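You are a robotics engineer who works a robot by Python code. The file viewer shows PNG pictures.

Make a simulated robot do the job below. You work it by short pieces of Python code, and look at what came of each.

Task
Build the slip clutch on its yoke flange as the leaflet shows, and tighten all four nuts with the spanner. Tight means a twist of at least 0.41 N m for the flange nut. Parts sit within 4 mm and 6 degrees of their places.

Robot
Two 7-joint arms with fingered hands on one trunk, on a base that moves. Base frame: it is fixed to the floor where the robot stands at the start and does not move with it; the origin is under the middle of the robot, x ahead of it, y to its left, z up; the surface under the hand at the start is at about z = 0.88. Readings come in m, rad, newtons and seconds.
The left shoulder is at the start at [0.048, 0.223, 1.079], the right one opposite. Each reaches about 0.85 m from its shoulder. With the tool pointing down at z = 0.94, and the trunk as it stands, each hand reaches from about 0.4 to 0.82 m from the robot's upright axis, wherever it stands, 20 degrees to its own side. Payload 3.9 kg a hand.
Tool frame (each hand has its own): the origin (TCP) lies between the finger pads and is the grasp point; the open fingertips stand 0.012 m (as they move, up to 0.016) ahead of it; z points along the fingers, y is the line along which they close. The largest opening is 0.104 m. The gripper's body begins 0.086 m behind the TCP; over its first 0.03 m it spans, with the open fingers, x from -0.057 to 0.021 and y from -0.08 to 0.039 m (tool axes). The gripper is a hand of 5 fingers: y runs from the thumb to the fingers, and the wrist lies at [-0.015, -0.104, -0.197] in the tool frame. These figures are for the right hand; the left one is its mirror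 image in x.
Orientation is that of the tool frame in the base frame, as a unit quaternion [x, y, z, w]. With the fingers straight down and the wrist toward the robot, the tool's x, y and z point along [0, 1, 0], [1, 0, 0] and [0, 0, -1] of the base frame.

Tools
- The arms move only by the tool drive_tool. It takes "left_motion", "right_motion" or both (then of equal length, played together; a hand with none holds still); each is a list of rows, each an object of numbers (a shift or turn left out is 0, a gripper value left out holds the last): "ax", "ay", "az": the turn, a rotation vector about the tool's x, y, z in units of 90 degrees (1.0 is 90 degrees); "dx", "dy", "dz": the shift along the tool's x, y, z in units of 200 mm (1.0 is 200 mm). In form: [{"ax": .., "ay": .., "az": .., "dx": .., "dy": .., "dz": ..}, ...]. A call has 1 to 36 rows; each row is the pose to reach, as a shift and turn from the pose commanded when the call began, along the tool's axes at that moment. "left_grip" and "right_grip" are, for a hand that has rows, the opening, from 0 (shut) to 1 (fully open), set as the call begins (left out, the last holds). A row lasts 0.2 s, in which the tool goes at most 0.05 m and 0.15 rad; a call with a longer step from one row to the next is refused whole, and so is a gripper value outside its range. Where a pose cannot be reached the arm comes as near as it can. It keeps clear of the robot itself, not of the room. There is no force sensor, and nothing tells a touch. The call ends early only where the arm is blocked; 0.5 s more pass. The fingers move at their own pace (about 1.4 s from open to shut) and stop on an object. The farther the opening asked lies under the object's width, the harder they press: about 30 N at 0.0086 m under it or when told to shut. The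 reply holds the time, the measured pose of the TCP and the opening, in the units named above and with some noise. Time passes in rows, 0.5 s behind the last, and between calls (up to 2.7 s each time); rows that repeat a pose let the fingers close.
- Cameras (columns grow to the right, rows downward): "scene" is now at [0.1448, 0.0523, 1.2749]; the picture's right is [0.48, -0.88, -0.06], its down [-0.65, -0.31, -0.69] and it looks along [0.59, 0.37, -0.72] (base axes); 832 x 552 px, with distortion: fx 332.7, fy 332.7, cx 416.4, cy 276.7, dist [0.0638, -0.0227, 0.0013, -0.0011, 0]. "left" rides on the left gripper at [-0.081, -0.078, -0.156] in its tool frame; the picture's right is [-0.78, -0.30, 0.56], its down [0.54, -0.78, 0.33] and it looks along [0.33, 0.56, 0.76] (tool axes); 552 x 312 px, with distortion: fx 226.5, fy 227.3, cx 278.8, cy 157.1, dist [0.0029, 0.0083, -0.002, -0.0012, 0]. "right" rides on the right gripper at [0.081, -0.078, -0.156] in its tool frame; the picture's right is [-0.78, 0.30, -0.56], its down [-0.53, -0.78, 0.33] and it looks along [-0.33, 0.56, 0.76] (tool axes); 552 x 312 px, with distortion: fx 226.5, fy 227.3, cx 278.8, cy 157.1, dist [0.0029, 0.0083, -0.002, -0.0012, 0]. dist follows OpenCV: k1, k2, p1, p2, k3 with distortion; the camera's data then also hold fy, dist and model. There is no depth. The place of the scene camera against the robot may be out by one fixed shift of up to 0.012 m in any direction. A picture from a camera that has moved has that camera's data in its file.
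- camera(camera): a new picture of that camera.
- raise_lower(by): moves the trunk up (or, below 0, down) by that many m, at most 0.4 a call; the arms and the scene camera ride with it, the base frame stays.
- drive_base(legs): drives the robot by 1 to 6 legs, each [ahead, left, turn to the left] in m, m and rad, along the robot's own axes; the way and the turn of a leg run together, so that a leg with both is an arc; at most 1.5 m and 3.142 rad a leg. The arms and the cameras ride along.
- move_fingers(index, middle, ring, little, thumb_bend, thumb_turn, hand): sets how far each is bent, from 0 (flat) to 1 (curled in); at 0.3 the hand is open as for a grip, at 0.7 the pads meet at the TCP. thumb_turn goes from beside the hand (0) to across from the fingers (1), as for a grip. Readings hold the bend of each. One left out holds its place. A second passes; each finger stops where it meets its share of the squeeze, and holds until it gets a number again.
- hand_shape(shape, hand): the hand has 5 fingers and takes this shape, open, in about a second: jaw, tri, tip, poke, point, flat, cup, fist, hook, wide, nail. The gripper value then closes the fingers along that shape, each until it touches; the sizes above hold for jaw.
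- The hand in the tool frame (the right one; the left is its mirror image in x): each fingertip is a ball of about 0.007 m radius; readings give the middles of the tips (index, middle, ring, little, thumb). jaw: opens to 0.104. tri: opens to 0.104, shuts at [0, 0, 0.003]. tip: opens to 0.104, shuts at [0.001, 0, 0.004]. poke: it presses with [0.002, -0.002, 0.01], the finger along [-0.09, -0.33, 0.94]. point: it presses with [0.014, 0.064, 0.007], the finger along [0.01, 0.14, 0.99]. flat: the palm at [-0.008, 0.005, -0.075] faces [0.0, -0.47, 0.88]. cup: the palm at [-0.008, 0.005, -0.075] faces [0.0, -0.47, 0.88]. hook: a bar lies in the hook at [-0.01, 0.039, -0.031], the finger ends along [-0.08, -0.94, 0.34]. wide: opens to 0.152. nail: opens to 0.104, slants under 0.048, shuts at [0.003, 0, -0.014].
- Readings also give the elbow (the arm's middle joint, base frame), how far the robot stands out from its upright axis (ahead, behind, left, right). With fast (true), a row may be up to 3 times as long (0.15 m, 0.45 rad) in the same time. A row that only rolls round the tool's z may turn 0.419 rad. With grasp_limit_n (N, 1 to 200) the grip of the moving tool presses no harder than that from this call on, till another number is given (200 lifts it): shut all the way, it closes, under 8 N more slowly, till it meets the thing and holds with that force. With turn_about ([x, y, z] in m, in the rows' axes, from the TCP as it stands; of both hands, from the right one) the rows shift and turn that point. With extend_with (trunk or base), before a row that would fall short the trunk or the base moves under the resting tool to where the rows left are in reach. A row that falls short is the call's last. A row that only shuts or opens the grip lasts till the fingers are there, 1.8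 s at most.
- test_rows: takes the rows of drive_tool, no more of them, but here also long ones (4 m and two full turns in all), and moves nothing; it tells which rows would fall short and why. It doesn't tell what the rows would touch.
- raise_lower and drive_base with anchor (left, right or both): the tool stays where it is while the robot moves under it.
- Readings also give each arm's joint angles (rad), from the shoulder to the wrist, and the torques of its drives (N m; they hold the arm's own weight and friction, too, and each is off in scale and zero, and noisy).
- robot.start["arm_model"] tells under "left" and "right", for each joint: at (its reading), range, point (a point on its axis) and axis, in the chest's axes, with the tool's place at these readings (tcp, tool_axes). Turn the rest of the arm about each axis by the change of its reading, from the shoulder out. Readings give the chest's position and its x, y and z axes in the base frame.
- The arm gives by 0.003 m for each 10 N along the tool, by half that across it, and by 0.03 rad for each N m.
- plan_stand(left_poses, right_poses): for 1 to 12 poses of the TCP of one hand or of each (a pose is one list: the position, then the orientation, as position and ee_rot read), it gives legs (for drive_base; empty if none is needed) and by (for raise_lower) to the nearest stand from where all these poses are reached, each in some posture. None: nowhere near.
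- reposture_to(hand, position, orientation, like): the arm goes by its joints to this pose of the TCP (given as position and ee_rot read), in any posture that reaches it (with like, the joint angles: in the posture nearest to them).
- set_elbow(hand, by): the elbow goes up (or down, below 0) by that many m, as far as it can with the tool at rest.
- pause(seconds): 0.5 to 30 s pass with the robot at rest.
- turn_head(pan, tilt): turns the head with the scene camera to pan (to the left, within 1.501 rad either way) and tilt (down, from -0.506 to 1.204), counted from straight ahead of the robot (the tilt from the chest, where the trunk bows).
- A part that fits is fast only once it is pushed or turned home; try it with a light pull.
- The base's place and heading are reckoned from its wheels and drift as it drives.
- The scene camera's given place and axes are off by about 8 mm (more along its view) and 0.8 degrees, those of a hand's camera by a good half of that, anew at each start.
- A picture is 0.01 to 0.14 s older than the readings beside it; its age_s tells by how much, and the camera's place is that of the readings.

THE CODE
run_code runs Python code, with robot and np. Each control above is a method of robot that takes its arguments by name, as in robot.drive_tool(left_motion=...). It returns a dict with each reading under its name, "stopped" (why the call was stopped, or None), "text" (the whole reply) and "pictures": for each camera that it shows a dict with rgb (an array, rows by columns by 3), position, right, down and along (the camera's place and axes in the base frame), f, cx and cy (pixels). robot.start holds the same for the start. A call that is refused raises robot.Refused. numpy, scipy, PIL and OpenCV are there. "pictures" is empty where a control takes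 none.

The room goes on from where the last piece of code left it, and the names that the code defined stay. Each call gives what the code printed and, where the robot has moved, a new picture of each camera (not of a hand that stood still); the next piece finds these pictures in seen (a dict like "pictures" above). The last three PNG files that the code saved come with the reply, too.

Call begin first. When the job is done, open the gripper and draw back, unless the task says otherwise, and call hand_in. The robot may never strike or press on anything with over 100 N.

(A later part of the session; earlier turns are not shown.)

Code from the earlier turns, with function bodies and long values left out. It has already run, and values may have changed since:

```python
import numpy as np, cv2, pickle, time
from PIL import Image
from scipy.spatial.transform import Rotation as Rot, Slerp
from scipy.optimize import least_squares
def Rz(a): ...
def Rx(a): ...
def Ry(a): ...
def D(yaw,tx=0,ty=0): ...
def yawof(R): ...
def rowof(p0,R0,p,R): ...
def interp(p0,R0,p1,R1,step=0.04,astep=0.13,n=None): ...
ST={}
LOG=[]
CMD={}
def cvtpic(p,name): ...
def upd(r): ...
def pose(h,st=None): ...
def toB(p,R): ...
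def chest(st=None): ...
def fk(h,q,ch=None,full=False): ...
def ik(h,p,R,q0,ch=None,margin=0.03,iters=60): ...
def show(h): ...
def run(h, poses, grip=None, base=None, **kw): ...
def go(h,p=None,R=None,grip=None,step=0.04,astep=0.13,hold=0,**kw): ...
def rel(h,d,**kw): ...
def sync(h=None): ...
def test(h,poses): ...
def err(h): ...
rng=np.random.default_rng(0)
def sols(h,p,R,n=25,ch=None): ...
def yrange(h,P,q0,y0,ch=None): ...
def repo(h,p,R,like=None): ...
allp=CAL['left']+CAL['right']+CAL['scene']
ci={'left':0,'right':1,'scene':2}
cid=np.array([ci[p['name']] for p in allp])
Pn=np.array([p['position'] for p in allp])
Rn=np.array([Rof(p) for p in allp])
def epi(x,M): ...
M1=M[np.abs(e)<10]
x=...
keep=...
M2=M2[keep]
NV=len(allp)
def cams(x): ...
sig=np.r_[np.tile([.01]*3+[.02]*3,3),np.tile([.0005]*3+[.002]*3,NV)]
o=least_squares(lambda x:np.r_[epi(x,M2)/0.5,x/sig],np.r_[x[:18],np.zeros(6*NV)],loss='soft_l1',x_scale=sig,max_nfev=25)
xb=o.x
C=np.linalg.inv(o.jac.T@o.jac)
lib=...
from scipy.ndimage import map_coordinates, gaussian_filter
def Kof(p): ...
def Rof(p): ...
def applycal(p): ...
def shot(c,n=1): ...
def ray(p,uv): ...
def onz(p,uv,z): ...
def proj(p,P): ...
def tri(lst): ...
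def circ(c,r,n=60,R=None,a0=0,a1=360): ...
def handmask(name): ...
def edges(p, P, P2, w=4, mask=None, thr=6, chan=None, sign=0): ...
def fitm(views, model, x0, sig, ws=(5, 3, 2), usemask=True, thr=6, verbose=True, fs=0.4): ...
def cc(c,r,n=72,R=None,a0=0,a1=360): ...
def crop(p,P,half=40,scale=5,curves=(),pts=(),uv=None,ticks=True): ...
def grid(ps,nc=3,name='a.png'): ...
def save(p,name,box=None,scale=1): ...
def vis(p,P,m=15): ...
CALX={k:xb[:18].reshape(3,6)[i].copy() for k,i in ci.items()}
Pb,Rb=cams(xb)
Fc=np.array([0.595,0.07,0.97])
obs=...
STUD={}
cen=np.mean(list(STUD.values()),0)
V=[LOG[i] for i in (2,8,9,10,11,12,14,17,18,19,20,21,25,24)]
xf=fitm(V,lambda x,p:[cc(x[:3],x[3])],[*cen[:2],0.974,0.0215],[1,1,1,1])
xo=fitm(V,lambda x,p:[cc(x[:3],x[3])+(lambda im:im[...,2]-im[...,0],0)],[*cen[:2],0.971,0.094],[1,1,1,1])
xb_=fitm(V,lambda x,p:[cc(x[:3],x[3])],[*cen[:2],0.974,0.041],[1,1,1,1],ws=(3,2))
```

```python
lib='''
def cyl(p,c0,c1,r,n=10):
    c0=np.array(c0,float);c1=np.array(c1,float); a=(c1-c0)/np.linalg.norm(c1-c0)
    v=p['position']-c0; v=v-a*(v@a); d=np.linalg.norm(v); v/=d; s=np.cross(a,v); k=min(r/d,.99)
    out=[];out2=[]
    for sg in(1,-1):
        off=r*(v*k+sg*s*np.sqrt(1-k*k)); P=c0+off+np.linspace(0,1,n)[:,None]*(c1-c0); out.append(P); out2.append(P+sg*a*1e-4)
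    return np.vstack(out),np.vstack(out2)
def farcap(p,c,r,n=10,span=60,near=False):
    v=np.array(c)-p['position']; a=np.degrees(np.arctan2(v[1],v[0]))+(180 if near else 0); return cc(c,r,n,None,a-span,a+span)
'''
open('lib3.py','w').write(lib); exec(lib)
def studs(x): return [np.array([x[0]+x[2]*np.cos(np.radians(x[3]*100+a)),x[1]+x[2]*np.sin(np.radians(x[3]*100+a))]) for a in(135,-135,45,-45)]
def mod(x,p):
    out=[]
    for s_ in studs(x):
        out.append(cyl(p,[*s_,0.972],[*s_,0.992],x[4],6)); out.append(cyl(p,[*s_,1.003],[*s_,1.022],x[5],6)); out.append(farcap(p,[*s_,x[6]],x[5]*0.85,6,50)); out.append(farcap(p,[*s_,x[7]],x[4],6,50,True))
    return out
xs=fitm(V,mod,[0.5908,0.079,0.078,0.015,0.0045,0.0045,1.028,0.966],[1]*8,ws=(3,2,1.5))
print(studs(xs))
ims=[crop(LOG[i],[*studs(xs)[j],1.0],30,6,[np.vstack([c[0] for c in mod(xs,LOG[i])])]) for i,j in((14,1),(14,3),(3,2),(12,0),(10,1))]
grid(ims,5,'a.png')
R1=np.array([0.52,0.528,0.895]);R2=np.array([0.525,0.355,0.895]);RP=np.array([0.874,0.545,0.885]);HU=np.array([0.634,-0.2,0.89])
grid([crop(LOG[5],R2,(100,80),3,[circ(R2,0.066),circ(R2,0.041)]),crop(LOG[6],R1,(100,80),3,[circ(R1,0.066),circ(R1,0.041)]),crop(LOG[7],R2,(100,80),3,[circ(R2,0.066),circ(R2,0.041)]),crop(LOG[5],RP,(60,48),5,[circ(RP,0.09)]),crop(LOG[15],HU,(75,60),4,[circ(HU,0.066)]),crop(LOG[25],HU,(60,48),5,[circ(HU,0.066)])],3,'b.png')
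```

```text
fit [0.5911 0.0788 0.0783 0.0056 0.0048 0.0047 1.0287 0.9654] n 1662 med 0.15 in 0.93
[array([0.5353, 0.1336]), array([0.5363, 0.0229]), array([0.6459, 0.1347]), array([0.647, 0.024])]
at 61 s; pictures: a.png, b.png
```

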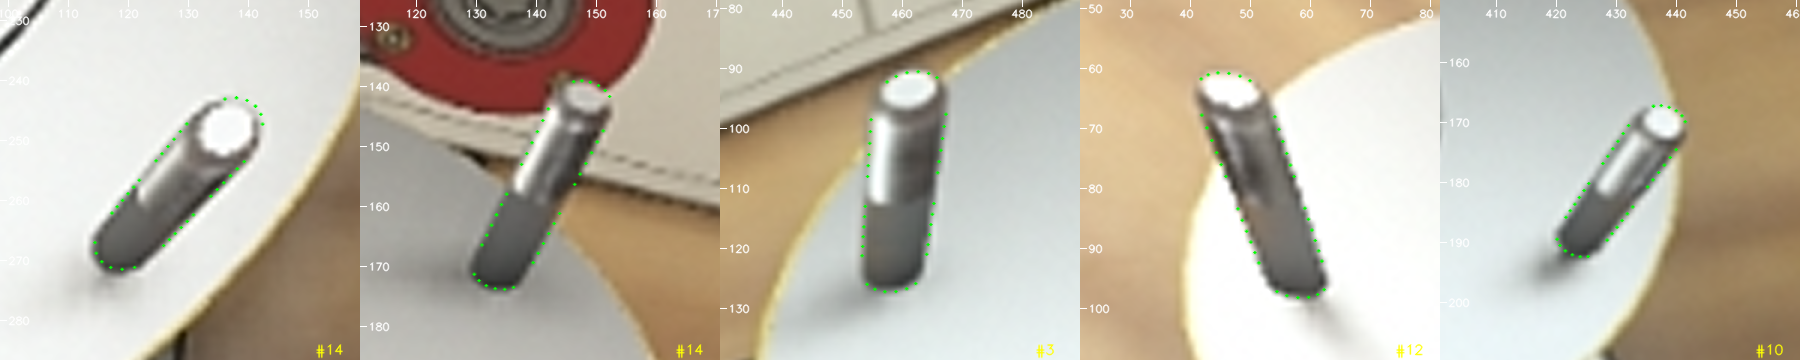

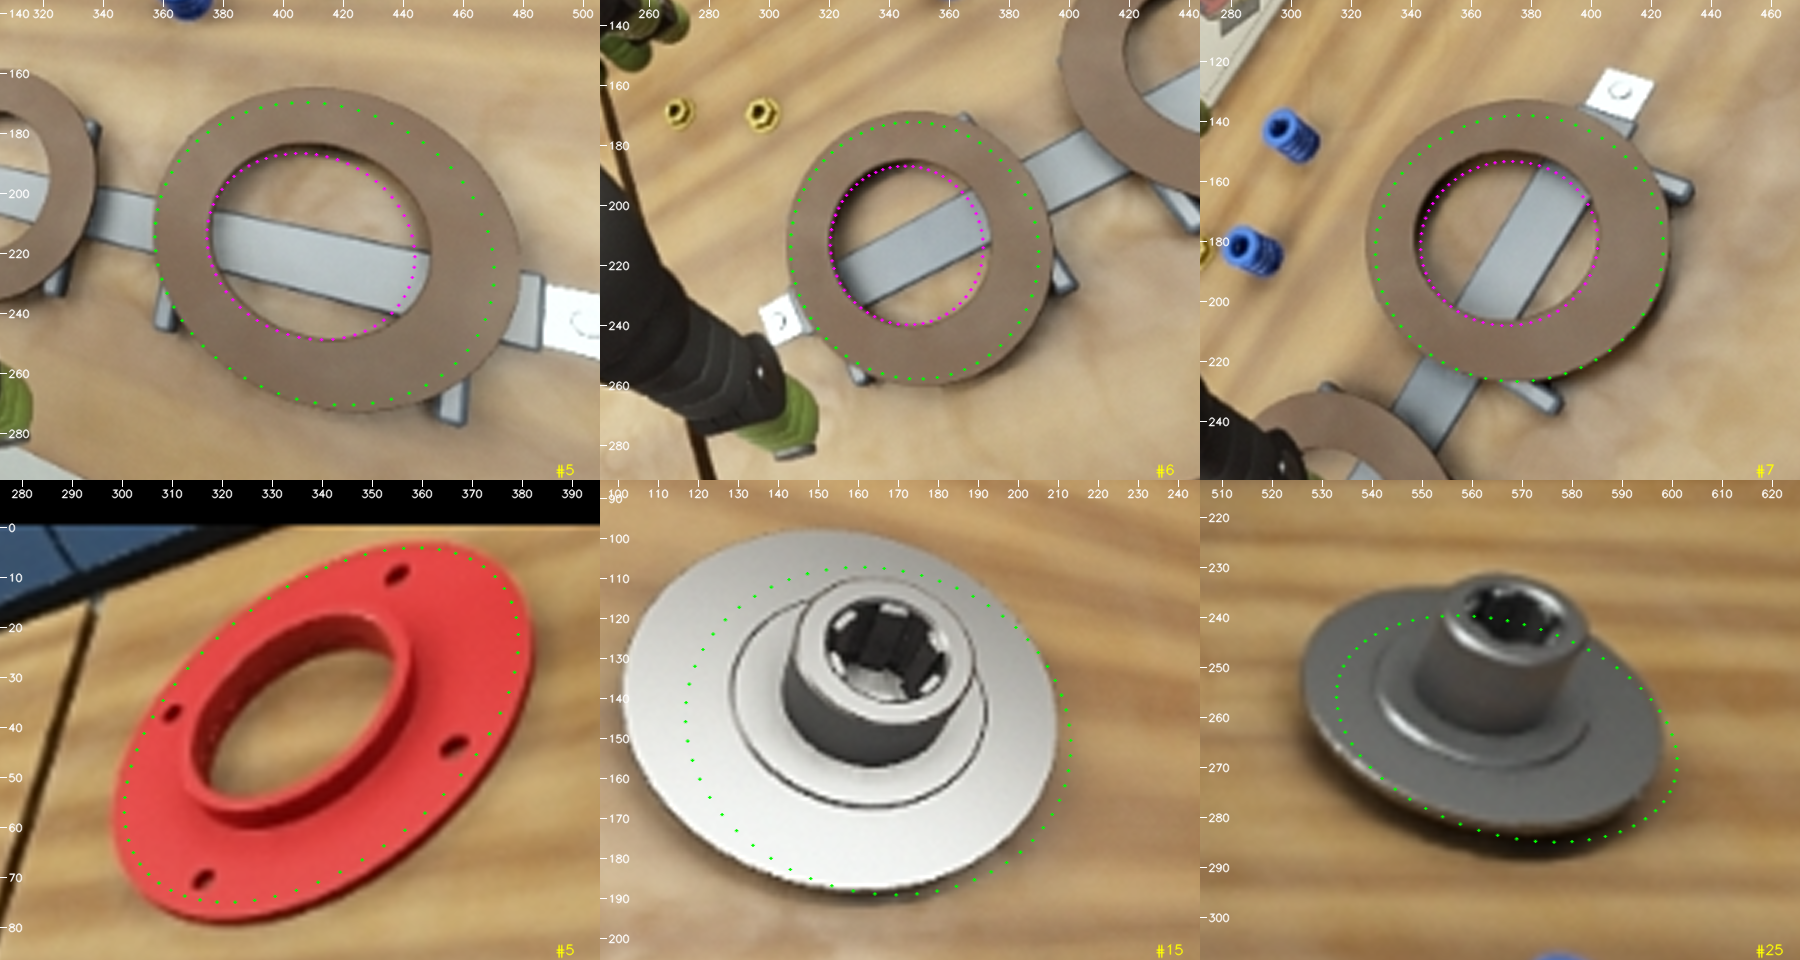

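```python
FC=np.array([0.591,0.0789]); SXY=dict(zip(['NL','NR','FL','FR'],studs(xs)))
def ringmod(x,p): return [farcap(p,x[:3],x[3],30,80),farcap(p,x[:3],x[4],24,80,True),farcap(p,x[:3]-[0,0,x[5]],x[3],30,60,True),farcap(p,x[:3]-[0,0,x[5]],x[4],24,60)]
def ringtop(x,p): return [cc(x[:3],x[3]),cc(x[:3],x[4],48)]
fits={}
for nm,c in(('R1',R1),('R2',R2)):
    Vv=[p for p in allp if vis(p,c)]; print([p['id'] for p in Vv])
    x=fitm(Vv,ringtop,[*c[:2],0.902,0.068,0.042],[1]*5,ws=(7,5,3,2),thr=4)
    fits[nm]=fitm(Vv,ringmod,[*x,0.003],[1]*6,ws=(2,1.5),thr=4)
Vv=[p for p in allp if vis(p,RP)]; print([p['id'] for p in Vv])
def redmod(x,p): return [farcap(p,x[:3],x[3],30,80),farcap(p,x[:3]-[0,0,x[4]],x[3],30,70,True),farcap(p,x[:3]-[0,0,x[4]],x[5],10,30),farcap(p,x[:3]+[0,0,x[6]],x[5],12,40,True)]
fits['RP']=fitm(Vv,redmod,[0.874,0.545,0.888,0.094,0.006,0.043,0.012],[1]*7,ws=(4,3,2))
Vv=[p for p in allp if vis(p,HU)]; print([p['id'] for p in Vv])
X,e=tri([(LOG[15],(166.5,127.5)),(LOG[25],(569.5,239.5))]); print(X,e)
def hubmod(x,p): return [cc(x[:3],x[3]),cc(x[:3]+[0,0,0.003],x[4],40),cyl(p,[*x[:2],x[2]+0.006],[*x[:2],x[6]-0.003],x[5],8),farcap(p,[*x[:2],x[6]],x[5],10,60)]
fits['HU']=fitm(Vv,hubmod,[*X[:2],0.905,0.069,0.04,0.026,X[2]],[1]*7,ws=(6,4,3,2))
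ims=[]
for nm,md,i,hf,sc in(('R2',ringmod,5,(75,60),4),('R1',ringmod,24,(60,48),5),('RP',redmod,5,(60,48),5),('HU',hubmod,15,(75,60),4),('HU',hubmod,9,(60,48),5),('RP',redmod,25,(50,40),6)):
    ims.append(crop(LOG[i],fits[nm][:3],hf,sc,[c[0] for c in md(fits[nm],LOG[i])]))
grid(ims)
```

```text
[3, 5, 6, 1, 22, 23, 24, 25]
fit [0.5203 0.5255 0.8969 0.0701 0.0428] n 833 med 0.12 in 0.94
fit [0.5203 0.5255 0.897  0.07   0.0428 0.0003] n 768 med 0.12 in 0.96
[2, 3, 4, 5, 6, 7, 11, 18, 1, 22, 23, 24, 25]
fit [0.528  0.3523 0.8975 0.0701 0.0427] n 1395 med 0.19 in 0.90
fit [0.528  0.3523 0.8978 0.0699 0.0428 0.0007] n 1242 med 0.16 in 0.93
[4, 5, 6, 1, 22, 23, 24, 25]
fit [0.8697 0.5442 0.8869 0.0948 0.0069 0.0468 0.0096] n 625 med 0.10 in 0.97
[8, 9, 10, 12, 13, 14, 15, 16, 21, 1, 22, 23, 24, 25]
[ 0.6349 -0.1852  0.949 ] [array([0.5, 0.6]), array([-1. , -0.7])]
fit [ 0.6373 -0.1875  0.9001  0.07    0.04    0.0265  0.9338] n 1638 med 0.28 in 0.80
at 61 s; pictures: a.png
```

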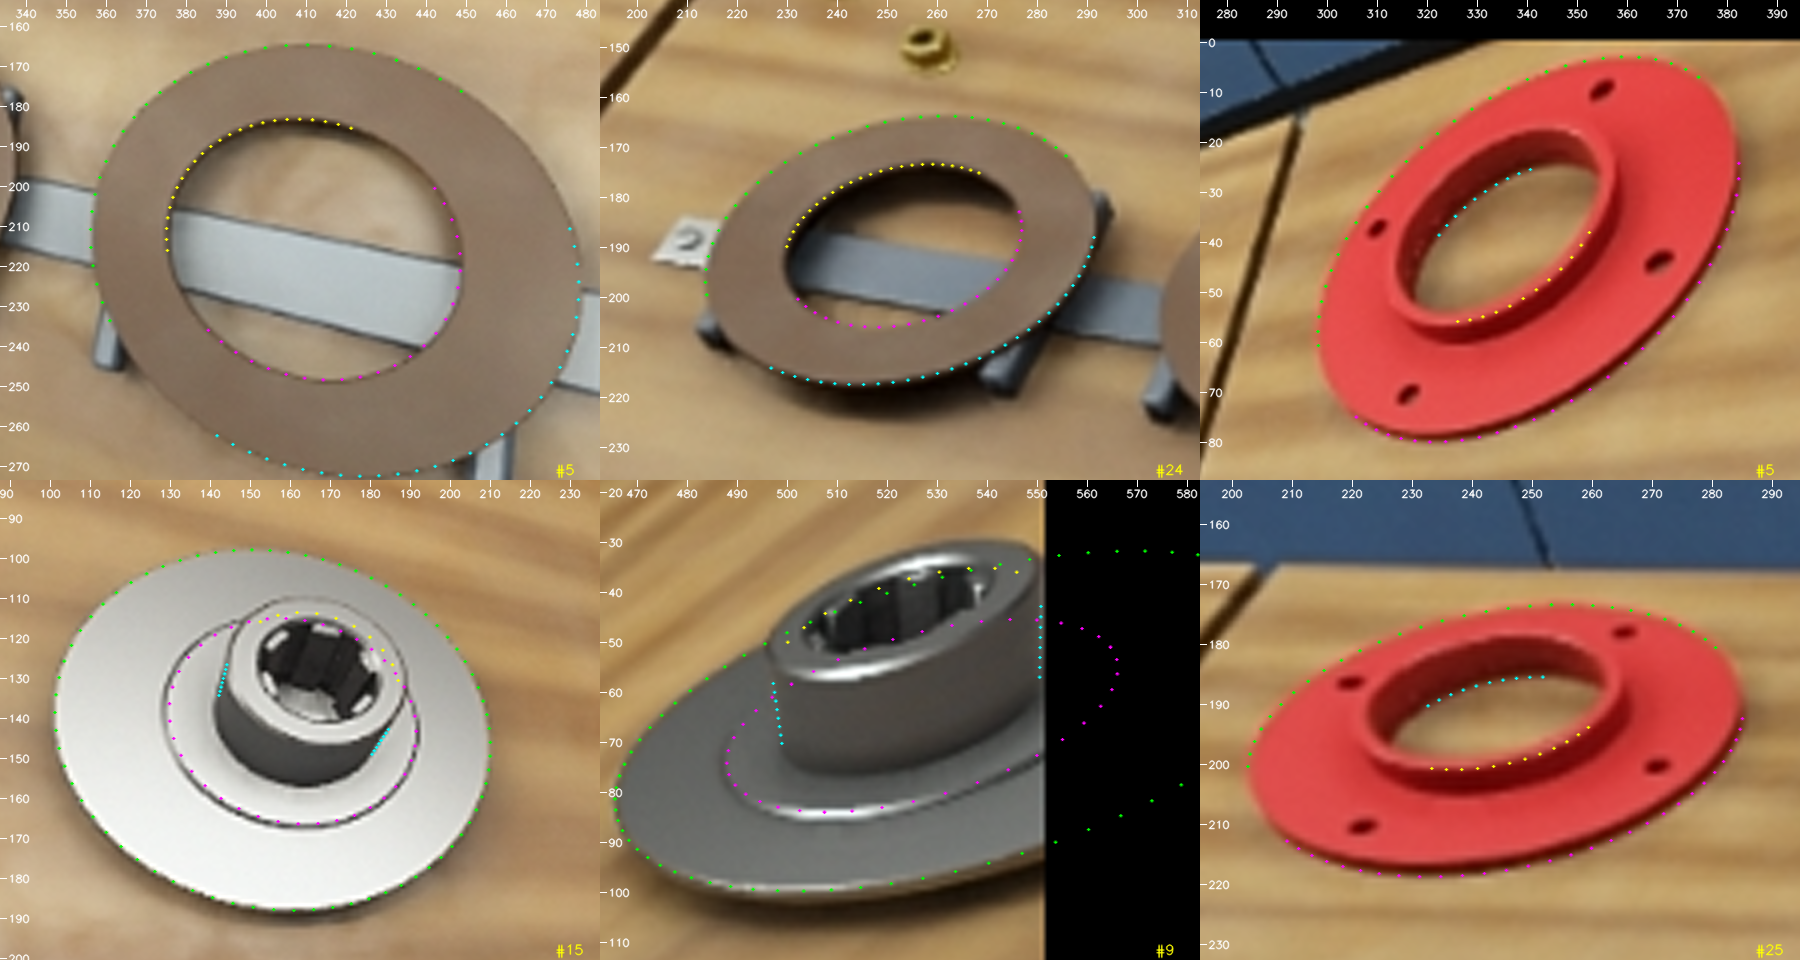

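```python
def tips(h): return np.array(ST[h+'_fingertips'])
def tipsW(h):
    p,R=pose(h); return p+tips(h)@R.T
def grip(h,g,**kw): return go(h,grip=g,**kw)
def shape(h,s): return upd(robot.hand_shape(shape=s,hand=h))
go('left',(0.50,0.22,1.15),D(-75))
ims=[]
for sh,gs in(('wide',(1,0.92,0.8,0.68)),('tri',(1,0.25)),('tip',(1,0.25)),('nail',(0.46,0.3,0.16))):
    shape('left',sh)
    for g in gs:
        grip('left',g); print(sh,g,ST['left_width'],ST['left_bend'],(tips('left')*1000).round(1).tolist())
        if (sh,g) in(('wide',0.92),('wide',0.68),('tri',0.25),('tip',0.25),('nail',0.3),('nail',0.16)):
            s=shot('scene'); ims.append(crop(s,pose('left')[0]+[0,0,0.04],(100,80),3,pts=tipsW('left'),ticks=False))
grid(ims)
```

```text
wide 1 0.1512 [0.14, 0.16, 0.12, 0.03, 0.0, 1.0] [[-5.5, 83.8, -15.1], [11.2, 82.2, -13.5], [28.4, 83.6, -17.1], [44.6, 74.8, -34.7], [-0.4, -82.9, -15.0]]
wide 0.92 0.1385 [0.25, 0.22, 0.17, 0.1, 0.0, 1.0] [[-6.0, 69.6, -6.6], [11.5, 73.4, -5.7], [28.1, 77.8, -12.1], [43.3, 70.4, -29.5], [-0.3, -66.5, -4.4]]
wide 0.8 0.1214 [0.25, 0.25, 0.24, 0.19, 0.0, 0.99] [[-5.5, 69.2, -2.3], [11.3, 68.2, -1.1], [26.9, 69.0, -5.5], [42.2, 64.6, -25.9], [-0.3, -67.8, -3.0]]
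wide 0.68 0.0956 [0.32, 0.31, 0.3, 0.32, 0.34, 0.97] [[-6.0, 55.8, 3.8], [11.3, 58.1, 3.5], [27.0, 59.5, 0.0], [42.9, 56.1, -18.1], [-0.3, -57.6, 2.2]]
tri 1 0.1011 [0.31, 0.3, 0.95, 0.96, 0.3, 0.97] [[-9.1, 58.4, 2.5], [9.1, 58.8, 4.1], [25.7, -6.5, -55.1], [36.1, -8.5, -61.3], [-0.4, -58.8, 2.8]]
tri 0.25 0.0256 [0.6, 0.6, 0.95, 0.96, 0.6, 1.0] [[-8.8, 19.4, 3.6], [8.3, 19.1, 4.5], [25.8, -7.5, -56.2], [36.8, -8.2, -61.8], [0.2, -20.0, 2.0]]
tip 1 0.0984 [0.3, 0.93, 0.95, 0.96, 0.34, 0.97] [[-1.1, 57.9, 1.6], [8.9, -3.4, -47.6], [25.8, -7.5, -56.2], [36.8, -8.2, -61.8], [0.8, -59.2, 2.0]]
tip 0.25 0.022 [0.66, 0.93, 0.96, 0.97, 0.62, 1.0] [[-0.4, 13.9, 3.1], [8.7, -4.0, -48.0], [25.8, -7.5, -56.2], [35.6, -8.0, -62.8], [0.1, -14.6, 2.2]]
nail 0.46 0.0478 [0.61, 0.93, 0.95, 0.96, 0.38, 1.0] [[-0.5, 30.1, -14.2], [9.0, -4.8, -48.3], [25.0, -7.4, -55.5], [36.7, -8.2, -62.3], [-1.4, -32.7, -13.7]]
nail 0.3 0.0297 [0.71, 0.93, 0.95, 0.97, 0.5, 1.0] [[-1.6, 19.7, -15.5], [8.7, -4.3, -48.3], [24.6, -7.1, -56.9], [35.5, -8.3, -62.1], [-2.1, -22.4, -15.4]]
nail 0.16 0.0166 [0.73, 0.94, 0.95, 0.96, 0.5, 1.0] [[-2.9, 13.7, -14.4], [8.7, -4.3, -48.3], [24.6, -7.1, -56.9], [36.9, -8.6, -61.3], [-2.0, -16.4, -15.6]]
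at 82 s; pictures: scene, left, a.png
```

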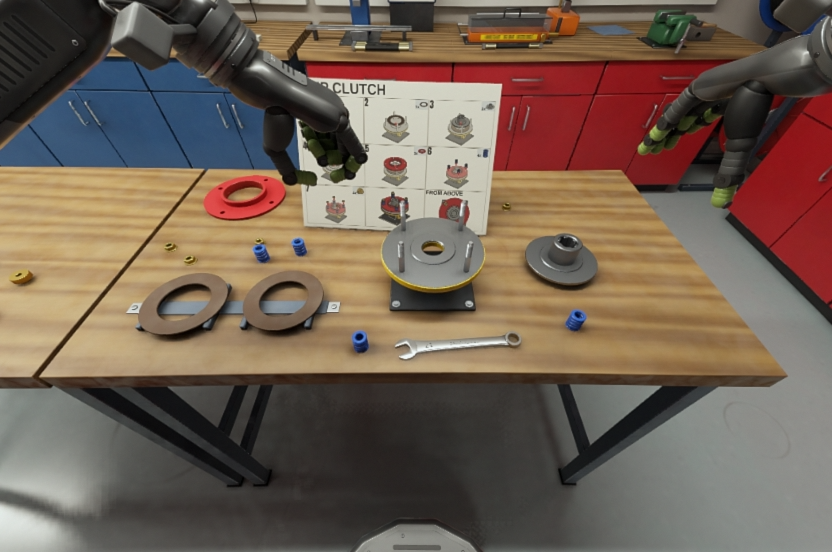

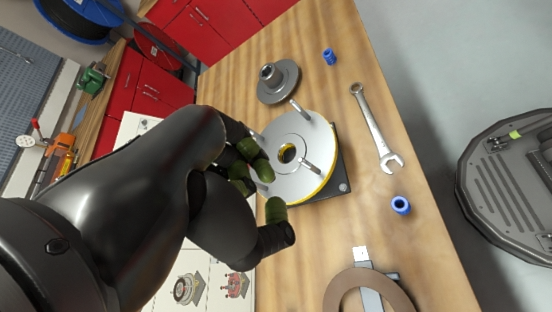

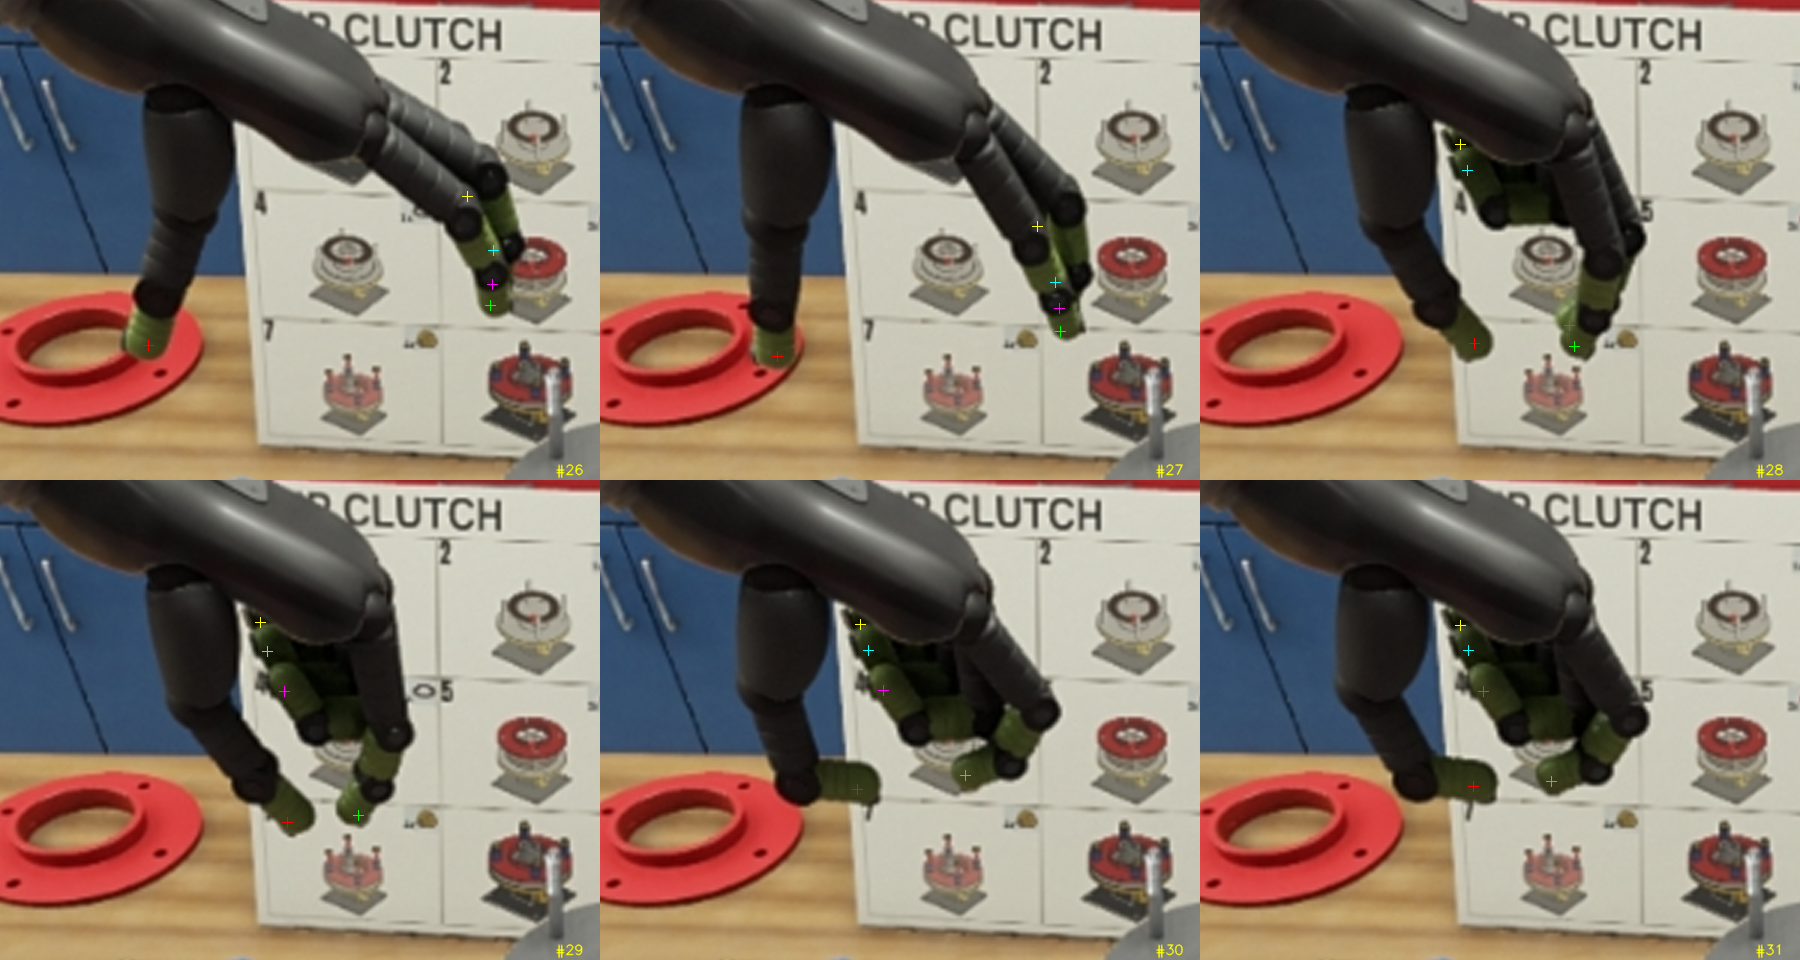

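```python
shape('left','wide'); grip('left',1.0)
R2=fits['R2'][:3]; R1=fits['R1'][:3]
Rg=D(-10)
def at(Pw,R,off): return np.array(Pw)-R@np.array(off)   # TCP so that tool point off lies at Pw
def settle(h,p=None,R=None,n=2,tol=0.0005,nr=3):
    # correct the standing error of the arm so that the measured pose is p,R
    if p is None: p,R=CMD[h]
    for i in range(n):
        ps=[]
        for k in range(nr):
            upd(robot.camera(camera=h)); ps.append(pose(h))
        pm=np.mean([q[0] for q in ps],0); Rm=Rot.from_matrix(np.array([q[1] for q in ps])).mean().as_matrix()
        e=p-pm; er=R@Rm.T
        if np.linalg.norm(e)<tol and np.linalg.norm(Rot.from_matrix(er).as_rotvec())<0.003: break
        c,C=CMD[h]; go(h,c+e,er@C)
    return e*1000
go('left',(0.52,0.33,1.10),D(-20))
Pg=at([*R2[:2],0.8955],Rg,[0.0015,0,-0.010])
go('left',Pg+[0,0,0.035],Rg); print(settle('left')); show('left'); print(tips('left')*1000, ST['left_bend'])
p=shot('left',2); s=shot('scene')
x=fitm([p],ringtop,[*R2,0.070,0.0428],[1,1,1e-5,1e-5,1e-5],ws=(4,2),thr=4)
grid([crop(p,R2,(140,110),3,[circ(x[:3],0.07),circ(x[:3],0.0428)],tipsW('left')),crop(s,R2+[0,0,0.03],(105,82),4,[circ(R2,0.07)],tipsW('left'))])
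```

```text
[-1.7841 -0.3956  1.    ]
left p [0.5277 0.3521 0.9206] yaw -9.7 z [ 0.0021 -0.0034 -1.    ] w 0.1517 q [ 1.21  1.06 -1.38  1.93  0.88 -1.03  0.84] elb [0.215 0.601 1.14 ]
[[ -6.5  81.9 -15. ]
 [ 10.9  82.  -12.3]
 [ 27.5  82.6 -17.1]
 [ 45.8  78.8 -38.3]
 [  0.3 -84.3 -15.3]] [0.14, 0.16, 0.13, 0.0, 0.0, 1.0]
fit [0.5281 0.3516 0.8978 0.07   0.0428] n 59 med 0.26 in 0.90
at 89 s; pictures: scene, left, a.png
```

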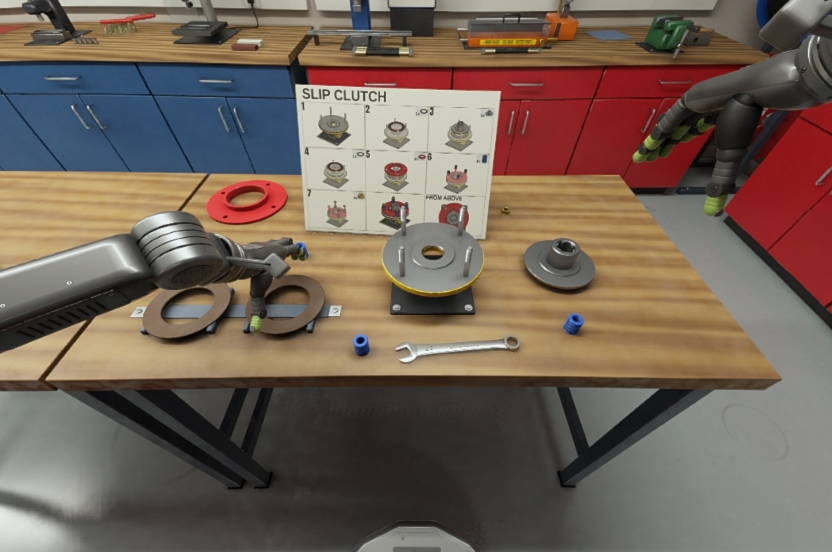

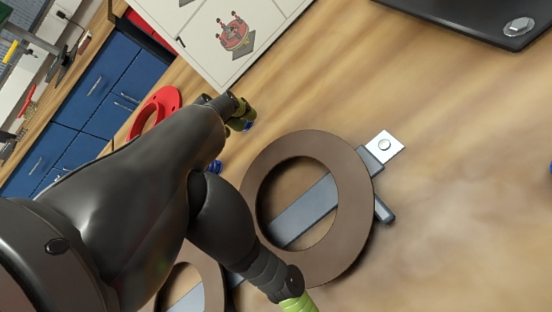

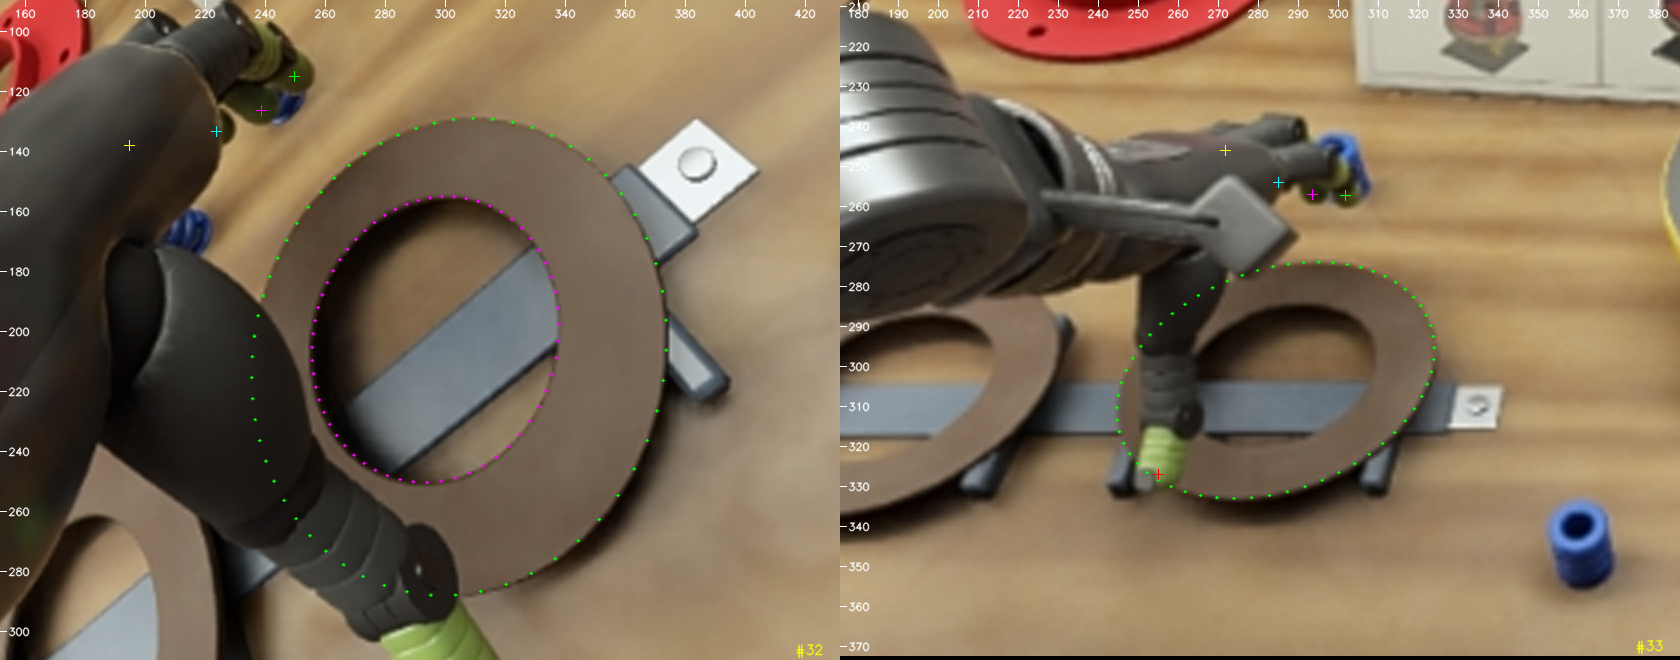

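```python
def rd(h,n=4):
    T=[];W=[];ps=[]
    for k in range(n):
        upd(robot.camera(camera=h)); T.append(tips(h)); W.append(ST[h+'_width']); ps.append(pose(h))
    return np.mean(T,0),np.mean(W),np.mean([q[0] for q in ps],0),Rot.from_matrix(np.array([q[1] for q in ps])).mean().as_matrix()
def pr(h,n=3):
    T,W,p,R=rd(h,n); print(h,'p',p,'yaw %.1f'%yawof(R),'z',R[:2,2],'w %.4f'%W,'tips',(T*1000).round(1)[[0,1,2,4]].tolist(),'err',((p-CMD[h][0])*1000).round(1))
go('left',Pg-[0,0,0.001],Rg,step=0.008); settle('left',Pg-[0,0,0.001],Rg); pr('left')
grip('left',0.87,grasp_limit_n=12,hold=4); pr('left'); print(ST['left_bend'],tips('left')[3])
p0=shot('left')
rel('left',[0,0,0.02],step=0.005); pr('left')
p=shot('left',2); s=shot('scene')
def tilt(x): return Rot.from_rotvec([x[0],x[1],0]).as_matrix()
def ringfree(x,p): return [cc(x[:3],0.070,72,tilt(x[3:5])),cc(x[:3],0.0428,48,tilt(x[3:5]))]
x=fitm([p,s],ringfree,[*(R2+[0,0,0.02]),0,0],[1]*5,ws=(6,4,2),thr=4)
grid([crop(p,x[:3],(140,110),3,[c[0] for c in ringfree(x,p)],tipsW('left')),crop(s,x[:3],(105,82),4,[c[0] for c in ringfree(x,p)],tipsW('left'))])
```

```text
left p [0.5279 0.3513 0.8846] yaw -10.2 z [ 0.0004 -0.0045] w 0.1517 tips [[-6.5, 81.9, -15.0], [10.9, 82.0, -12.3], [27.5, 82.6, -17.1], [0.3, -84.3, -15.3]] err [0.5 2.1 1.2]
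left p [0.5278 0.3507 0.8848] yaw -10.2 z [-0.0034 -0.0021] w 0.1414 tips [[-6.3, 76.8, -10.6], [12.0, 75.7, -6.9], [26.8, 71.8, -6.3], [0.1, -78.4, -9.5]] err [0.4 1.5 1.4]
[0.19, 0.21, 0.21, 0.14, 0.0, 1.0] [ 0.043   0.0686 -0.028 ]
left p [0.5274 0.3517 0.9039] yaw -10.2 z [-0.0024 -0.0038] w 0.1285 tips [[-6.1, 71.2, -5.0], [11.4, 71.2, -4.7], [27.3, 71.6, -8.2], [0.0, -71.0, -5.3]] err [-0.   2.5  0.5]
fit [0.5301 0.3528 0.9201 0.0549 0.0314] n 88 med 0.82 in 0.40
at 95 s; pictures: scene, left, a.png
```

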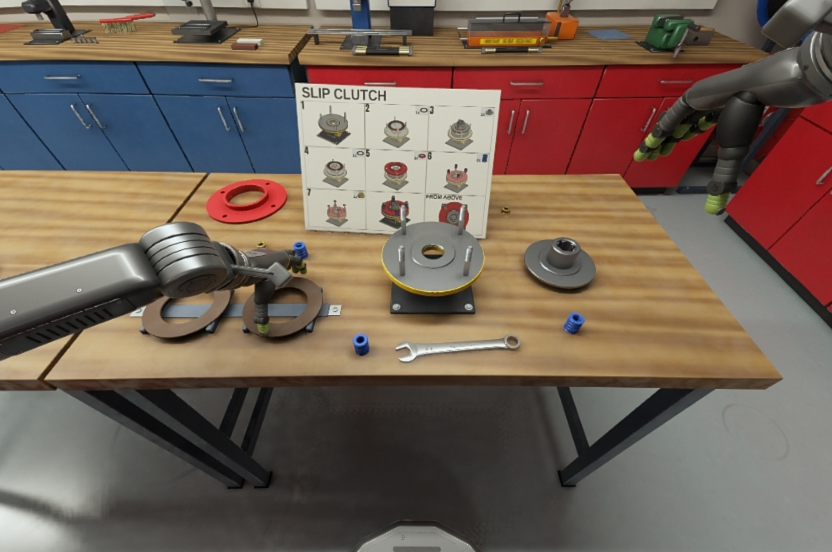

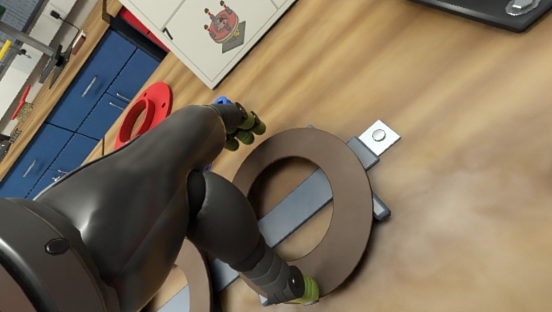

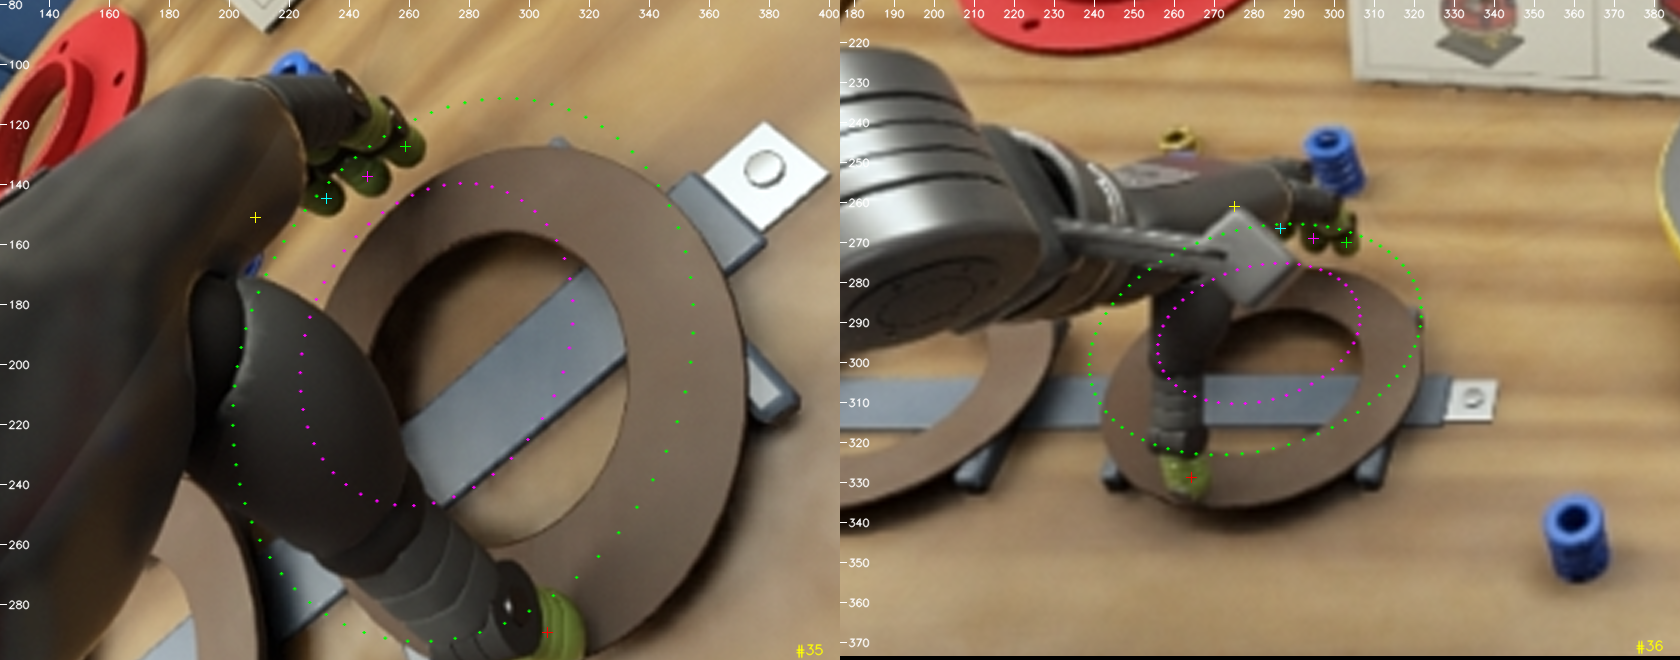

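```python
x0=fitm([p0],ringtop,[*R2,0.070,0.0428],[1,1,1e-5,1e-5,1e-5],ws=(6,4,2),thr=4)
x=fitm([p,s],ringtop,[0.523,0.356,R2[2],0.070,0.0428],[1,1,1,1e-5,1e-5],ws=(7,4,2),thr=4)
def tW(p):
    h=p['name']; P,R=pose(h,p['st']); return P+np.array(p['st'][h+'_fingertips'])@R.T
print(tW(p0)); print(p0['st']['left_joint torques'],p['st']['left_joint torques'])
grid([crop(p0,R2,(140,110),3,[circ(x0[:3],0.07),circ(x0[:3],0.0428)],tW(p0)),crop(p,R2,(140,110),3,[circ(x[:3],0.07),circ(x[:3],0.0428)],tW(p))])
```

```text
fit [0.5297 0.353  0.8978 0.07   0.0428] n 56 med 0.41 in 0.57
fit [0.5201 0.3536 0.8989 0.07   0.0428] n 169 med 0.30 in 0.85
[[0.6023 0.3309 0.8952]
 [0.6045 0.3491 0.8914]
 [0.6033 0.3643 0.8908]
 [0.6031 0.3809 0.9125]
 [0.4507 0.3648 0.8945]]
[12.45, 3.26, 6.04, 1.19, -0.32, 0.33, 0.02] [12.55, 3.59, 7.01, 0.88, -0.57, 0.6, 0.09]
at 95 s; pictures: a.png
```

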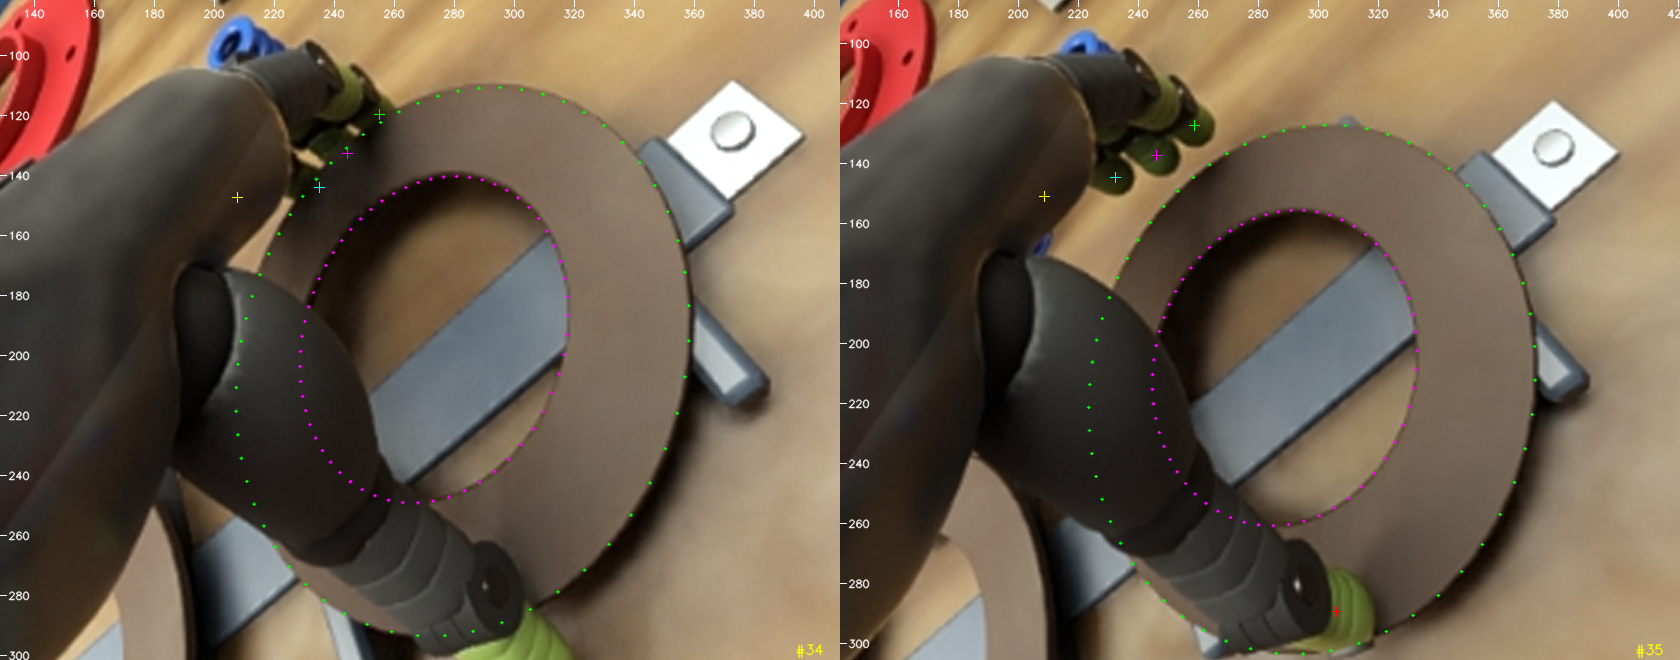

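```python
R2=np.array([0.5201,0.3536,0.8978])
grip('left',1.0,hold=1); rel('left',[0,0,0.06],step=0.02); go('left',(0.50,0.30,1.10),D(-30)); go('left',(0.50,0.2,1.16),D(-85))
go('right',(0.50,-0.1,1.10),D(10))
def mf(h,**k): return upd(robot.move_fingers(hand=h,**k))
ims=[]
def look(lbl):
    T,W,p,R=rd('left',2); print(lbl,'w %.4f'%W,(T*1000).round(1)[[0,1,2,4]].tolist(),ST['left_bend'])
    s=shot('scene'); ims.append(crop(s,pose('left')[0]+[0,0,0.04],(100,70),3,curves=[pose('left')[0]+np.outer(np.linspace(0,0.08,9),[0,0,1])+pose('left')[1]@[0,y,0] for y in(-0.085,0.095)],pts=tipsW('left'),ticks=False))
grip('left',0.92,hold=3); look('wide .92')
for f,t in((0.0,0.0),(0.1,0.1),(0.15,0.2),(0.2,0.3),(0.3,0.45)):
    mf('left',index=f,middle=f,ring=f,little=f,thumb_bend=t,thumb_turn=1.0); look((f,t))
grid(ims)
```

```text
wide .92 w 0.1414 [[-6.4, 77.8, -8.4], [11.3, 77.2, -8.5], [27.4, 77.2, -12.1], [0.9, -77.7, -9.5]] [0.19, 0.2, 0.18, 0.07, 0.0, 1.0]
(0.0, 0.0) w 0.1561 [[-11.8, 94.9, -21.9], [10.9, 86.8, -7.8], [31.6, 86.3, -16.6], [-3.3, -75.5, -5.2]] [0.01, 0.14, 0.11, 0.0, 0.1, 0.95]
(0.1, 0.1) w 0.1464 [[-9.6, 85.7, -12.5], [10.8, 91.3, -6.0], [31.0, 86.2, -12.6], [-0.5, -75.3, -5.9]] [0.09, 0.11, 0.1, 0.06, 0.14, 0.99]
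(0.15, 0.2) w 0.1330 [[-9.1, 80.7, -8.7], [11.2, 85.1, -2.7], [30.3, 80.2, -7.8], [-1.1, -66.9, -1.7]] [0.14, 0.15, 0.15, 0.15, 0.17, 1.0]
(0.2, 0.3) w 0.1176 [[-8.3, 72.1, -3.5], [10.7, 76.3, 0.9], [28.8, 73.9, -4.9], [0.5, -60.3, 1.2]] [0.2, 0.2, 0.2, 0.19, 0.23, 0.98]
(0.3, 0.45) w 0.0964 [[-5.8, 60.8, 2.3], [11.2, 59.0, 3.8], [27.7, 59.8, -0.2], [0.6, -49.6, 1.8]] [0.3, 0.29, 0.3, 0.35, 0.38, 0.98]
at 111 s; pictures: scene, right, left, a.png
```

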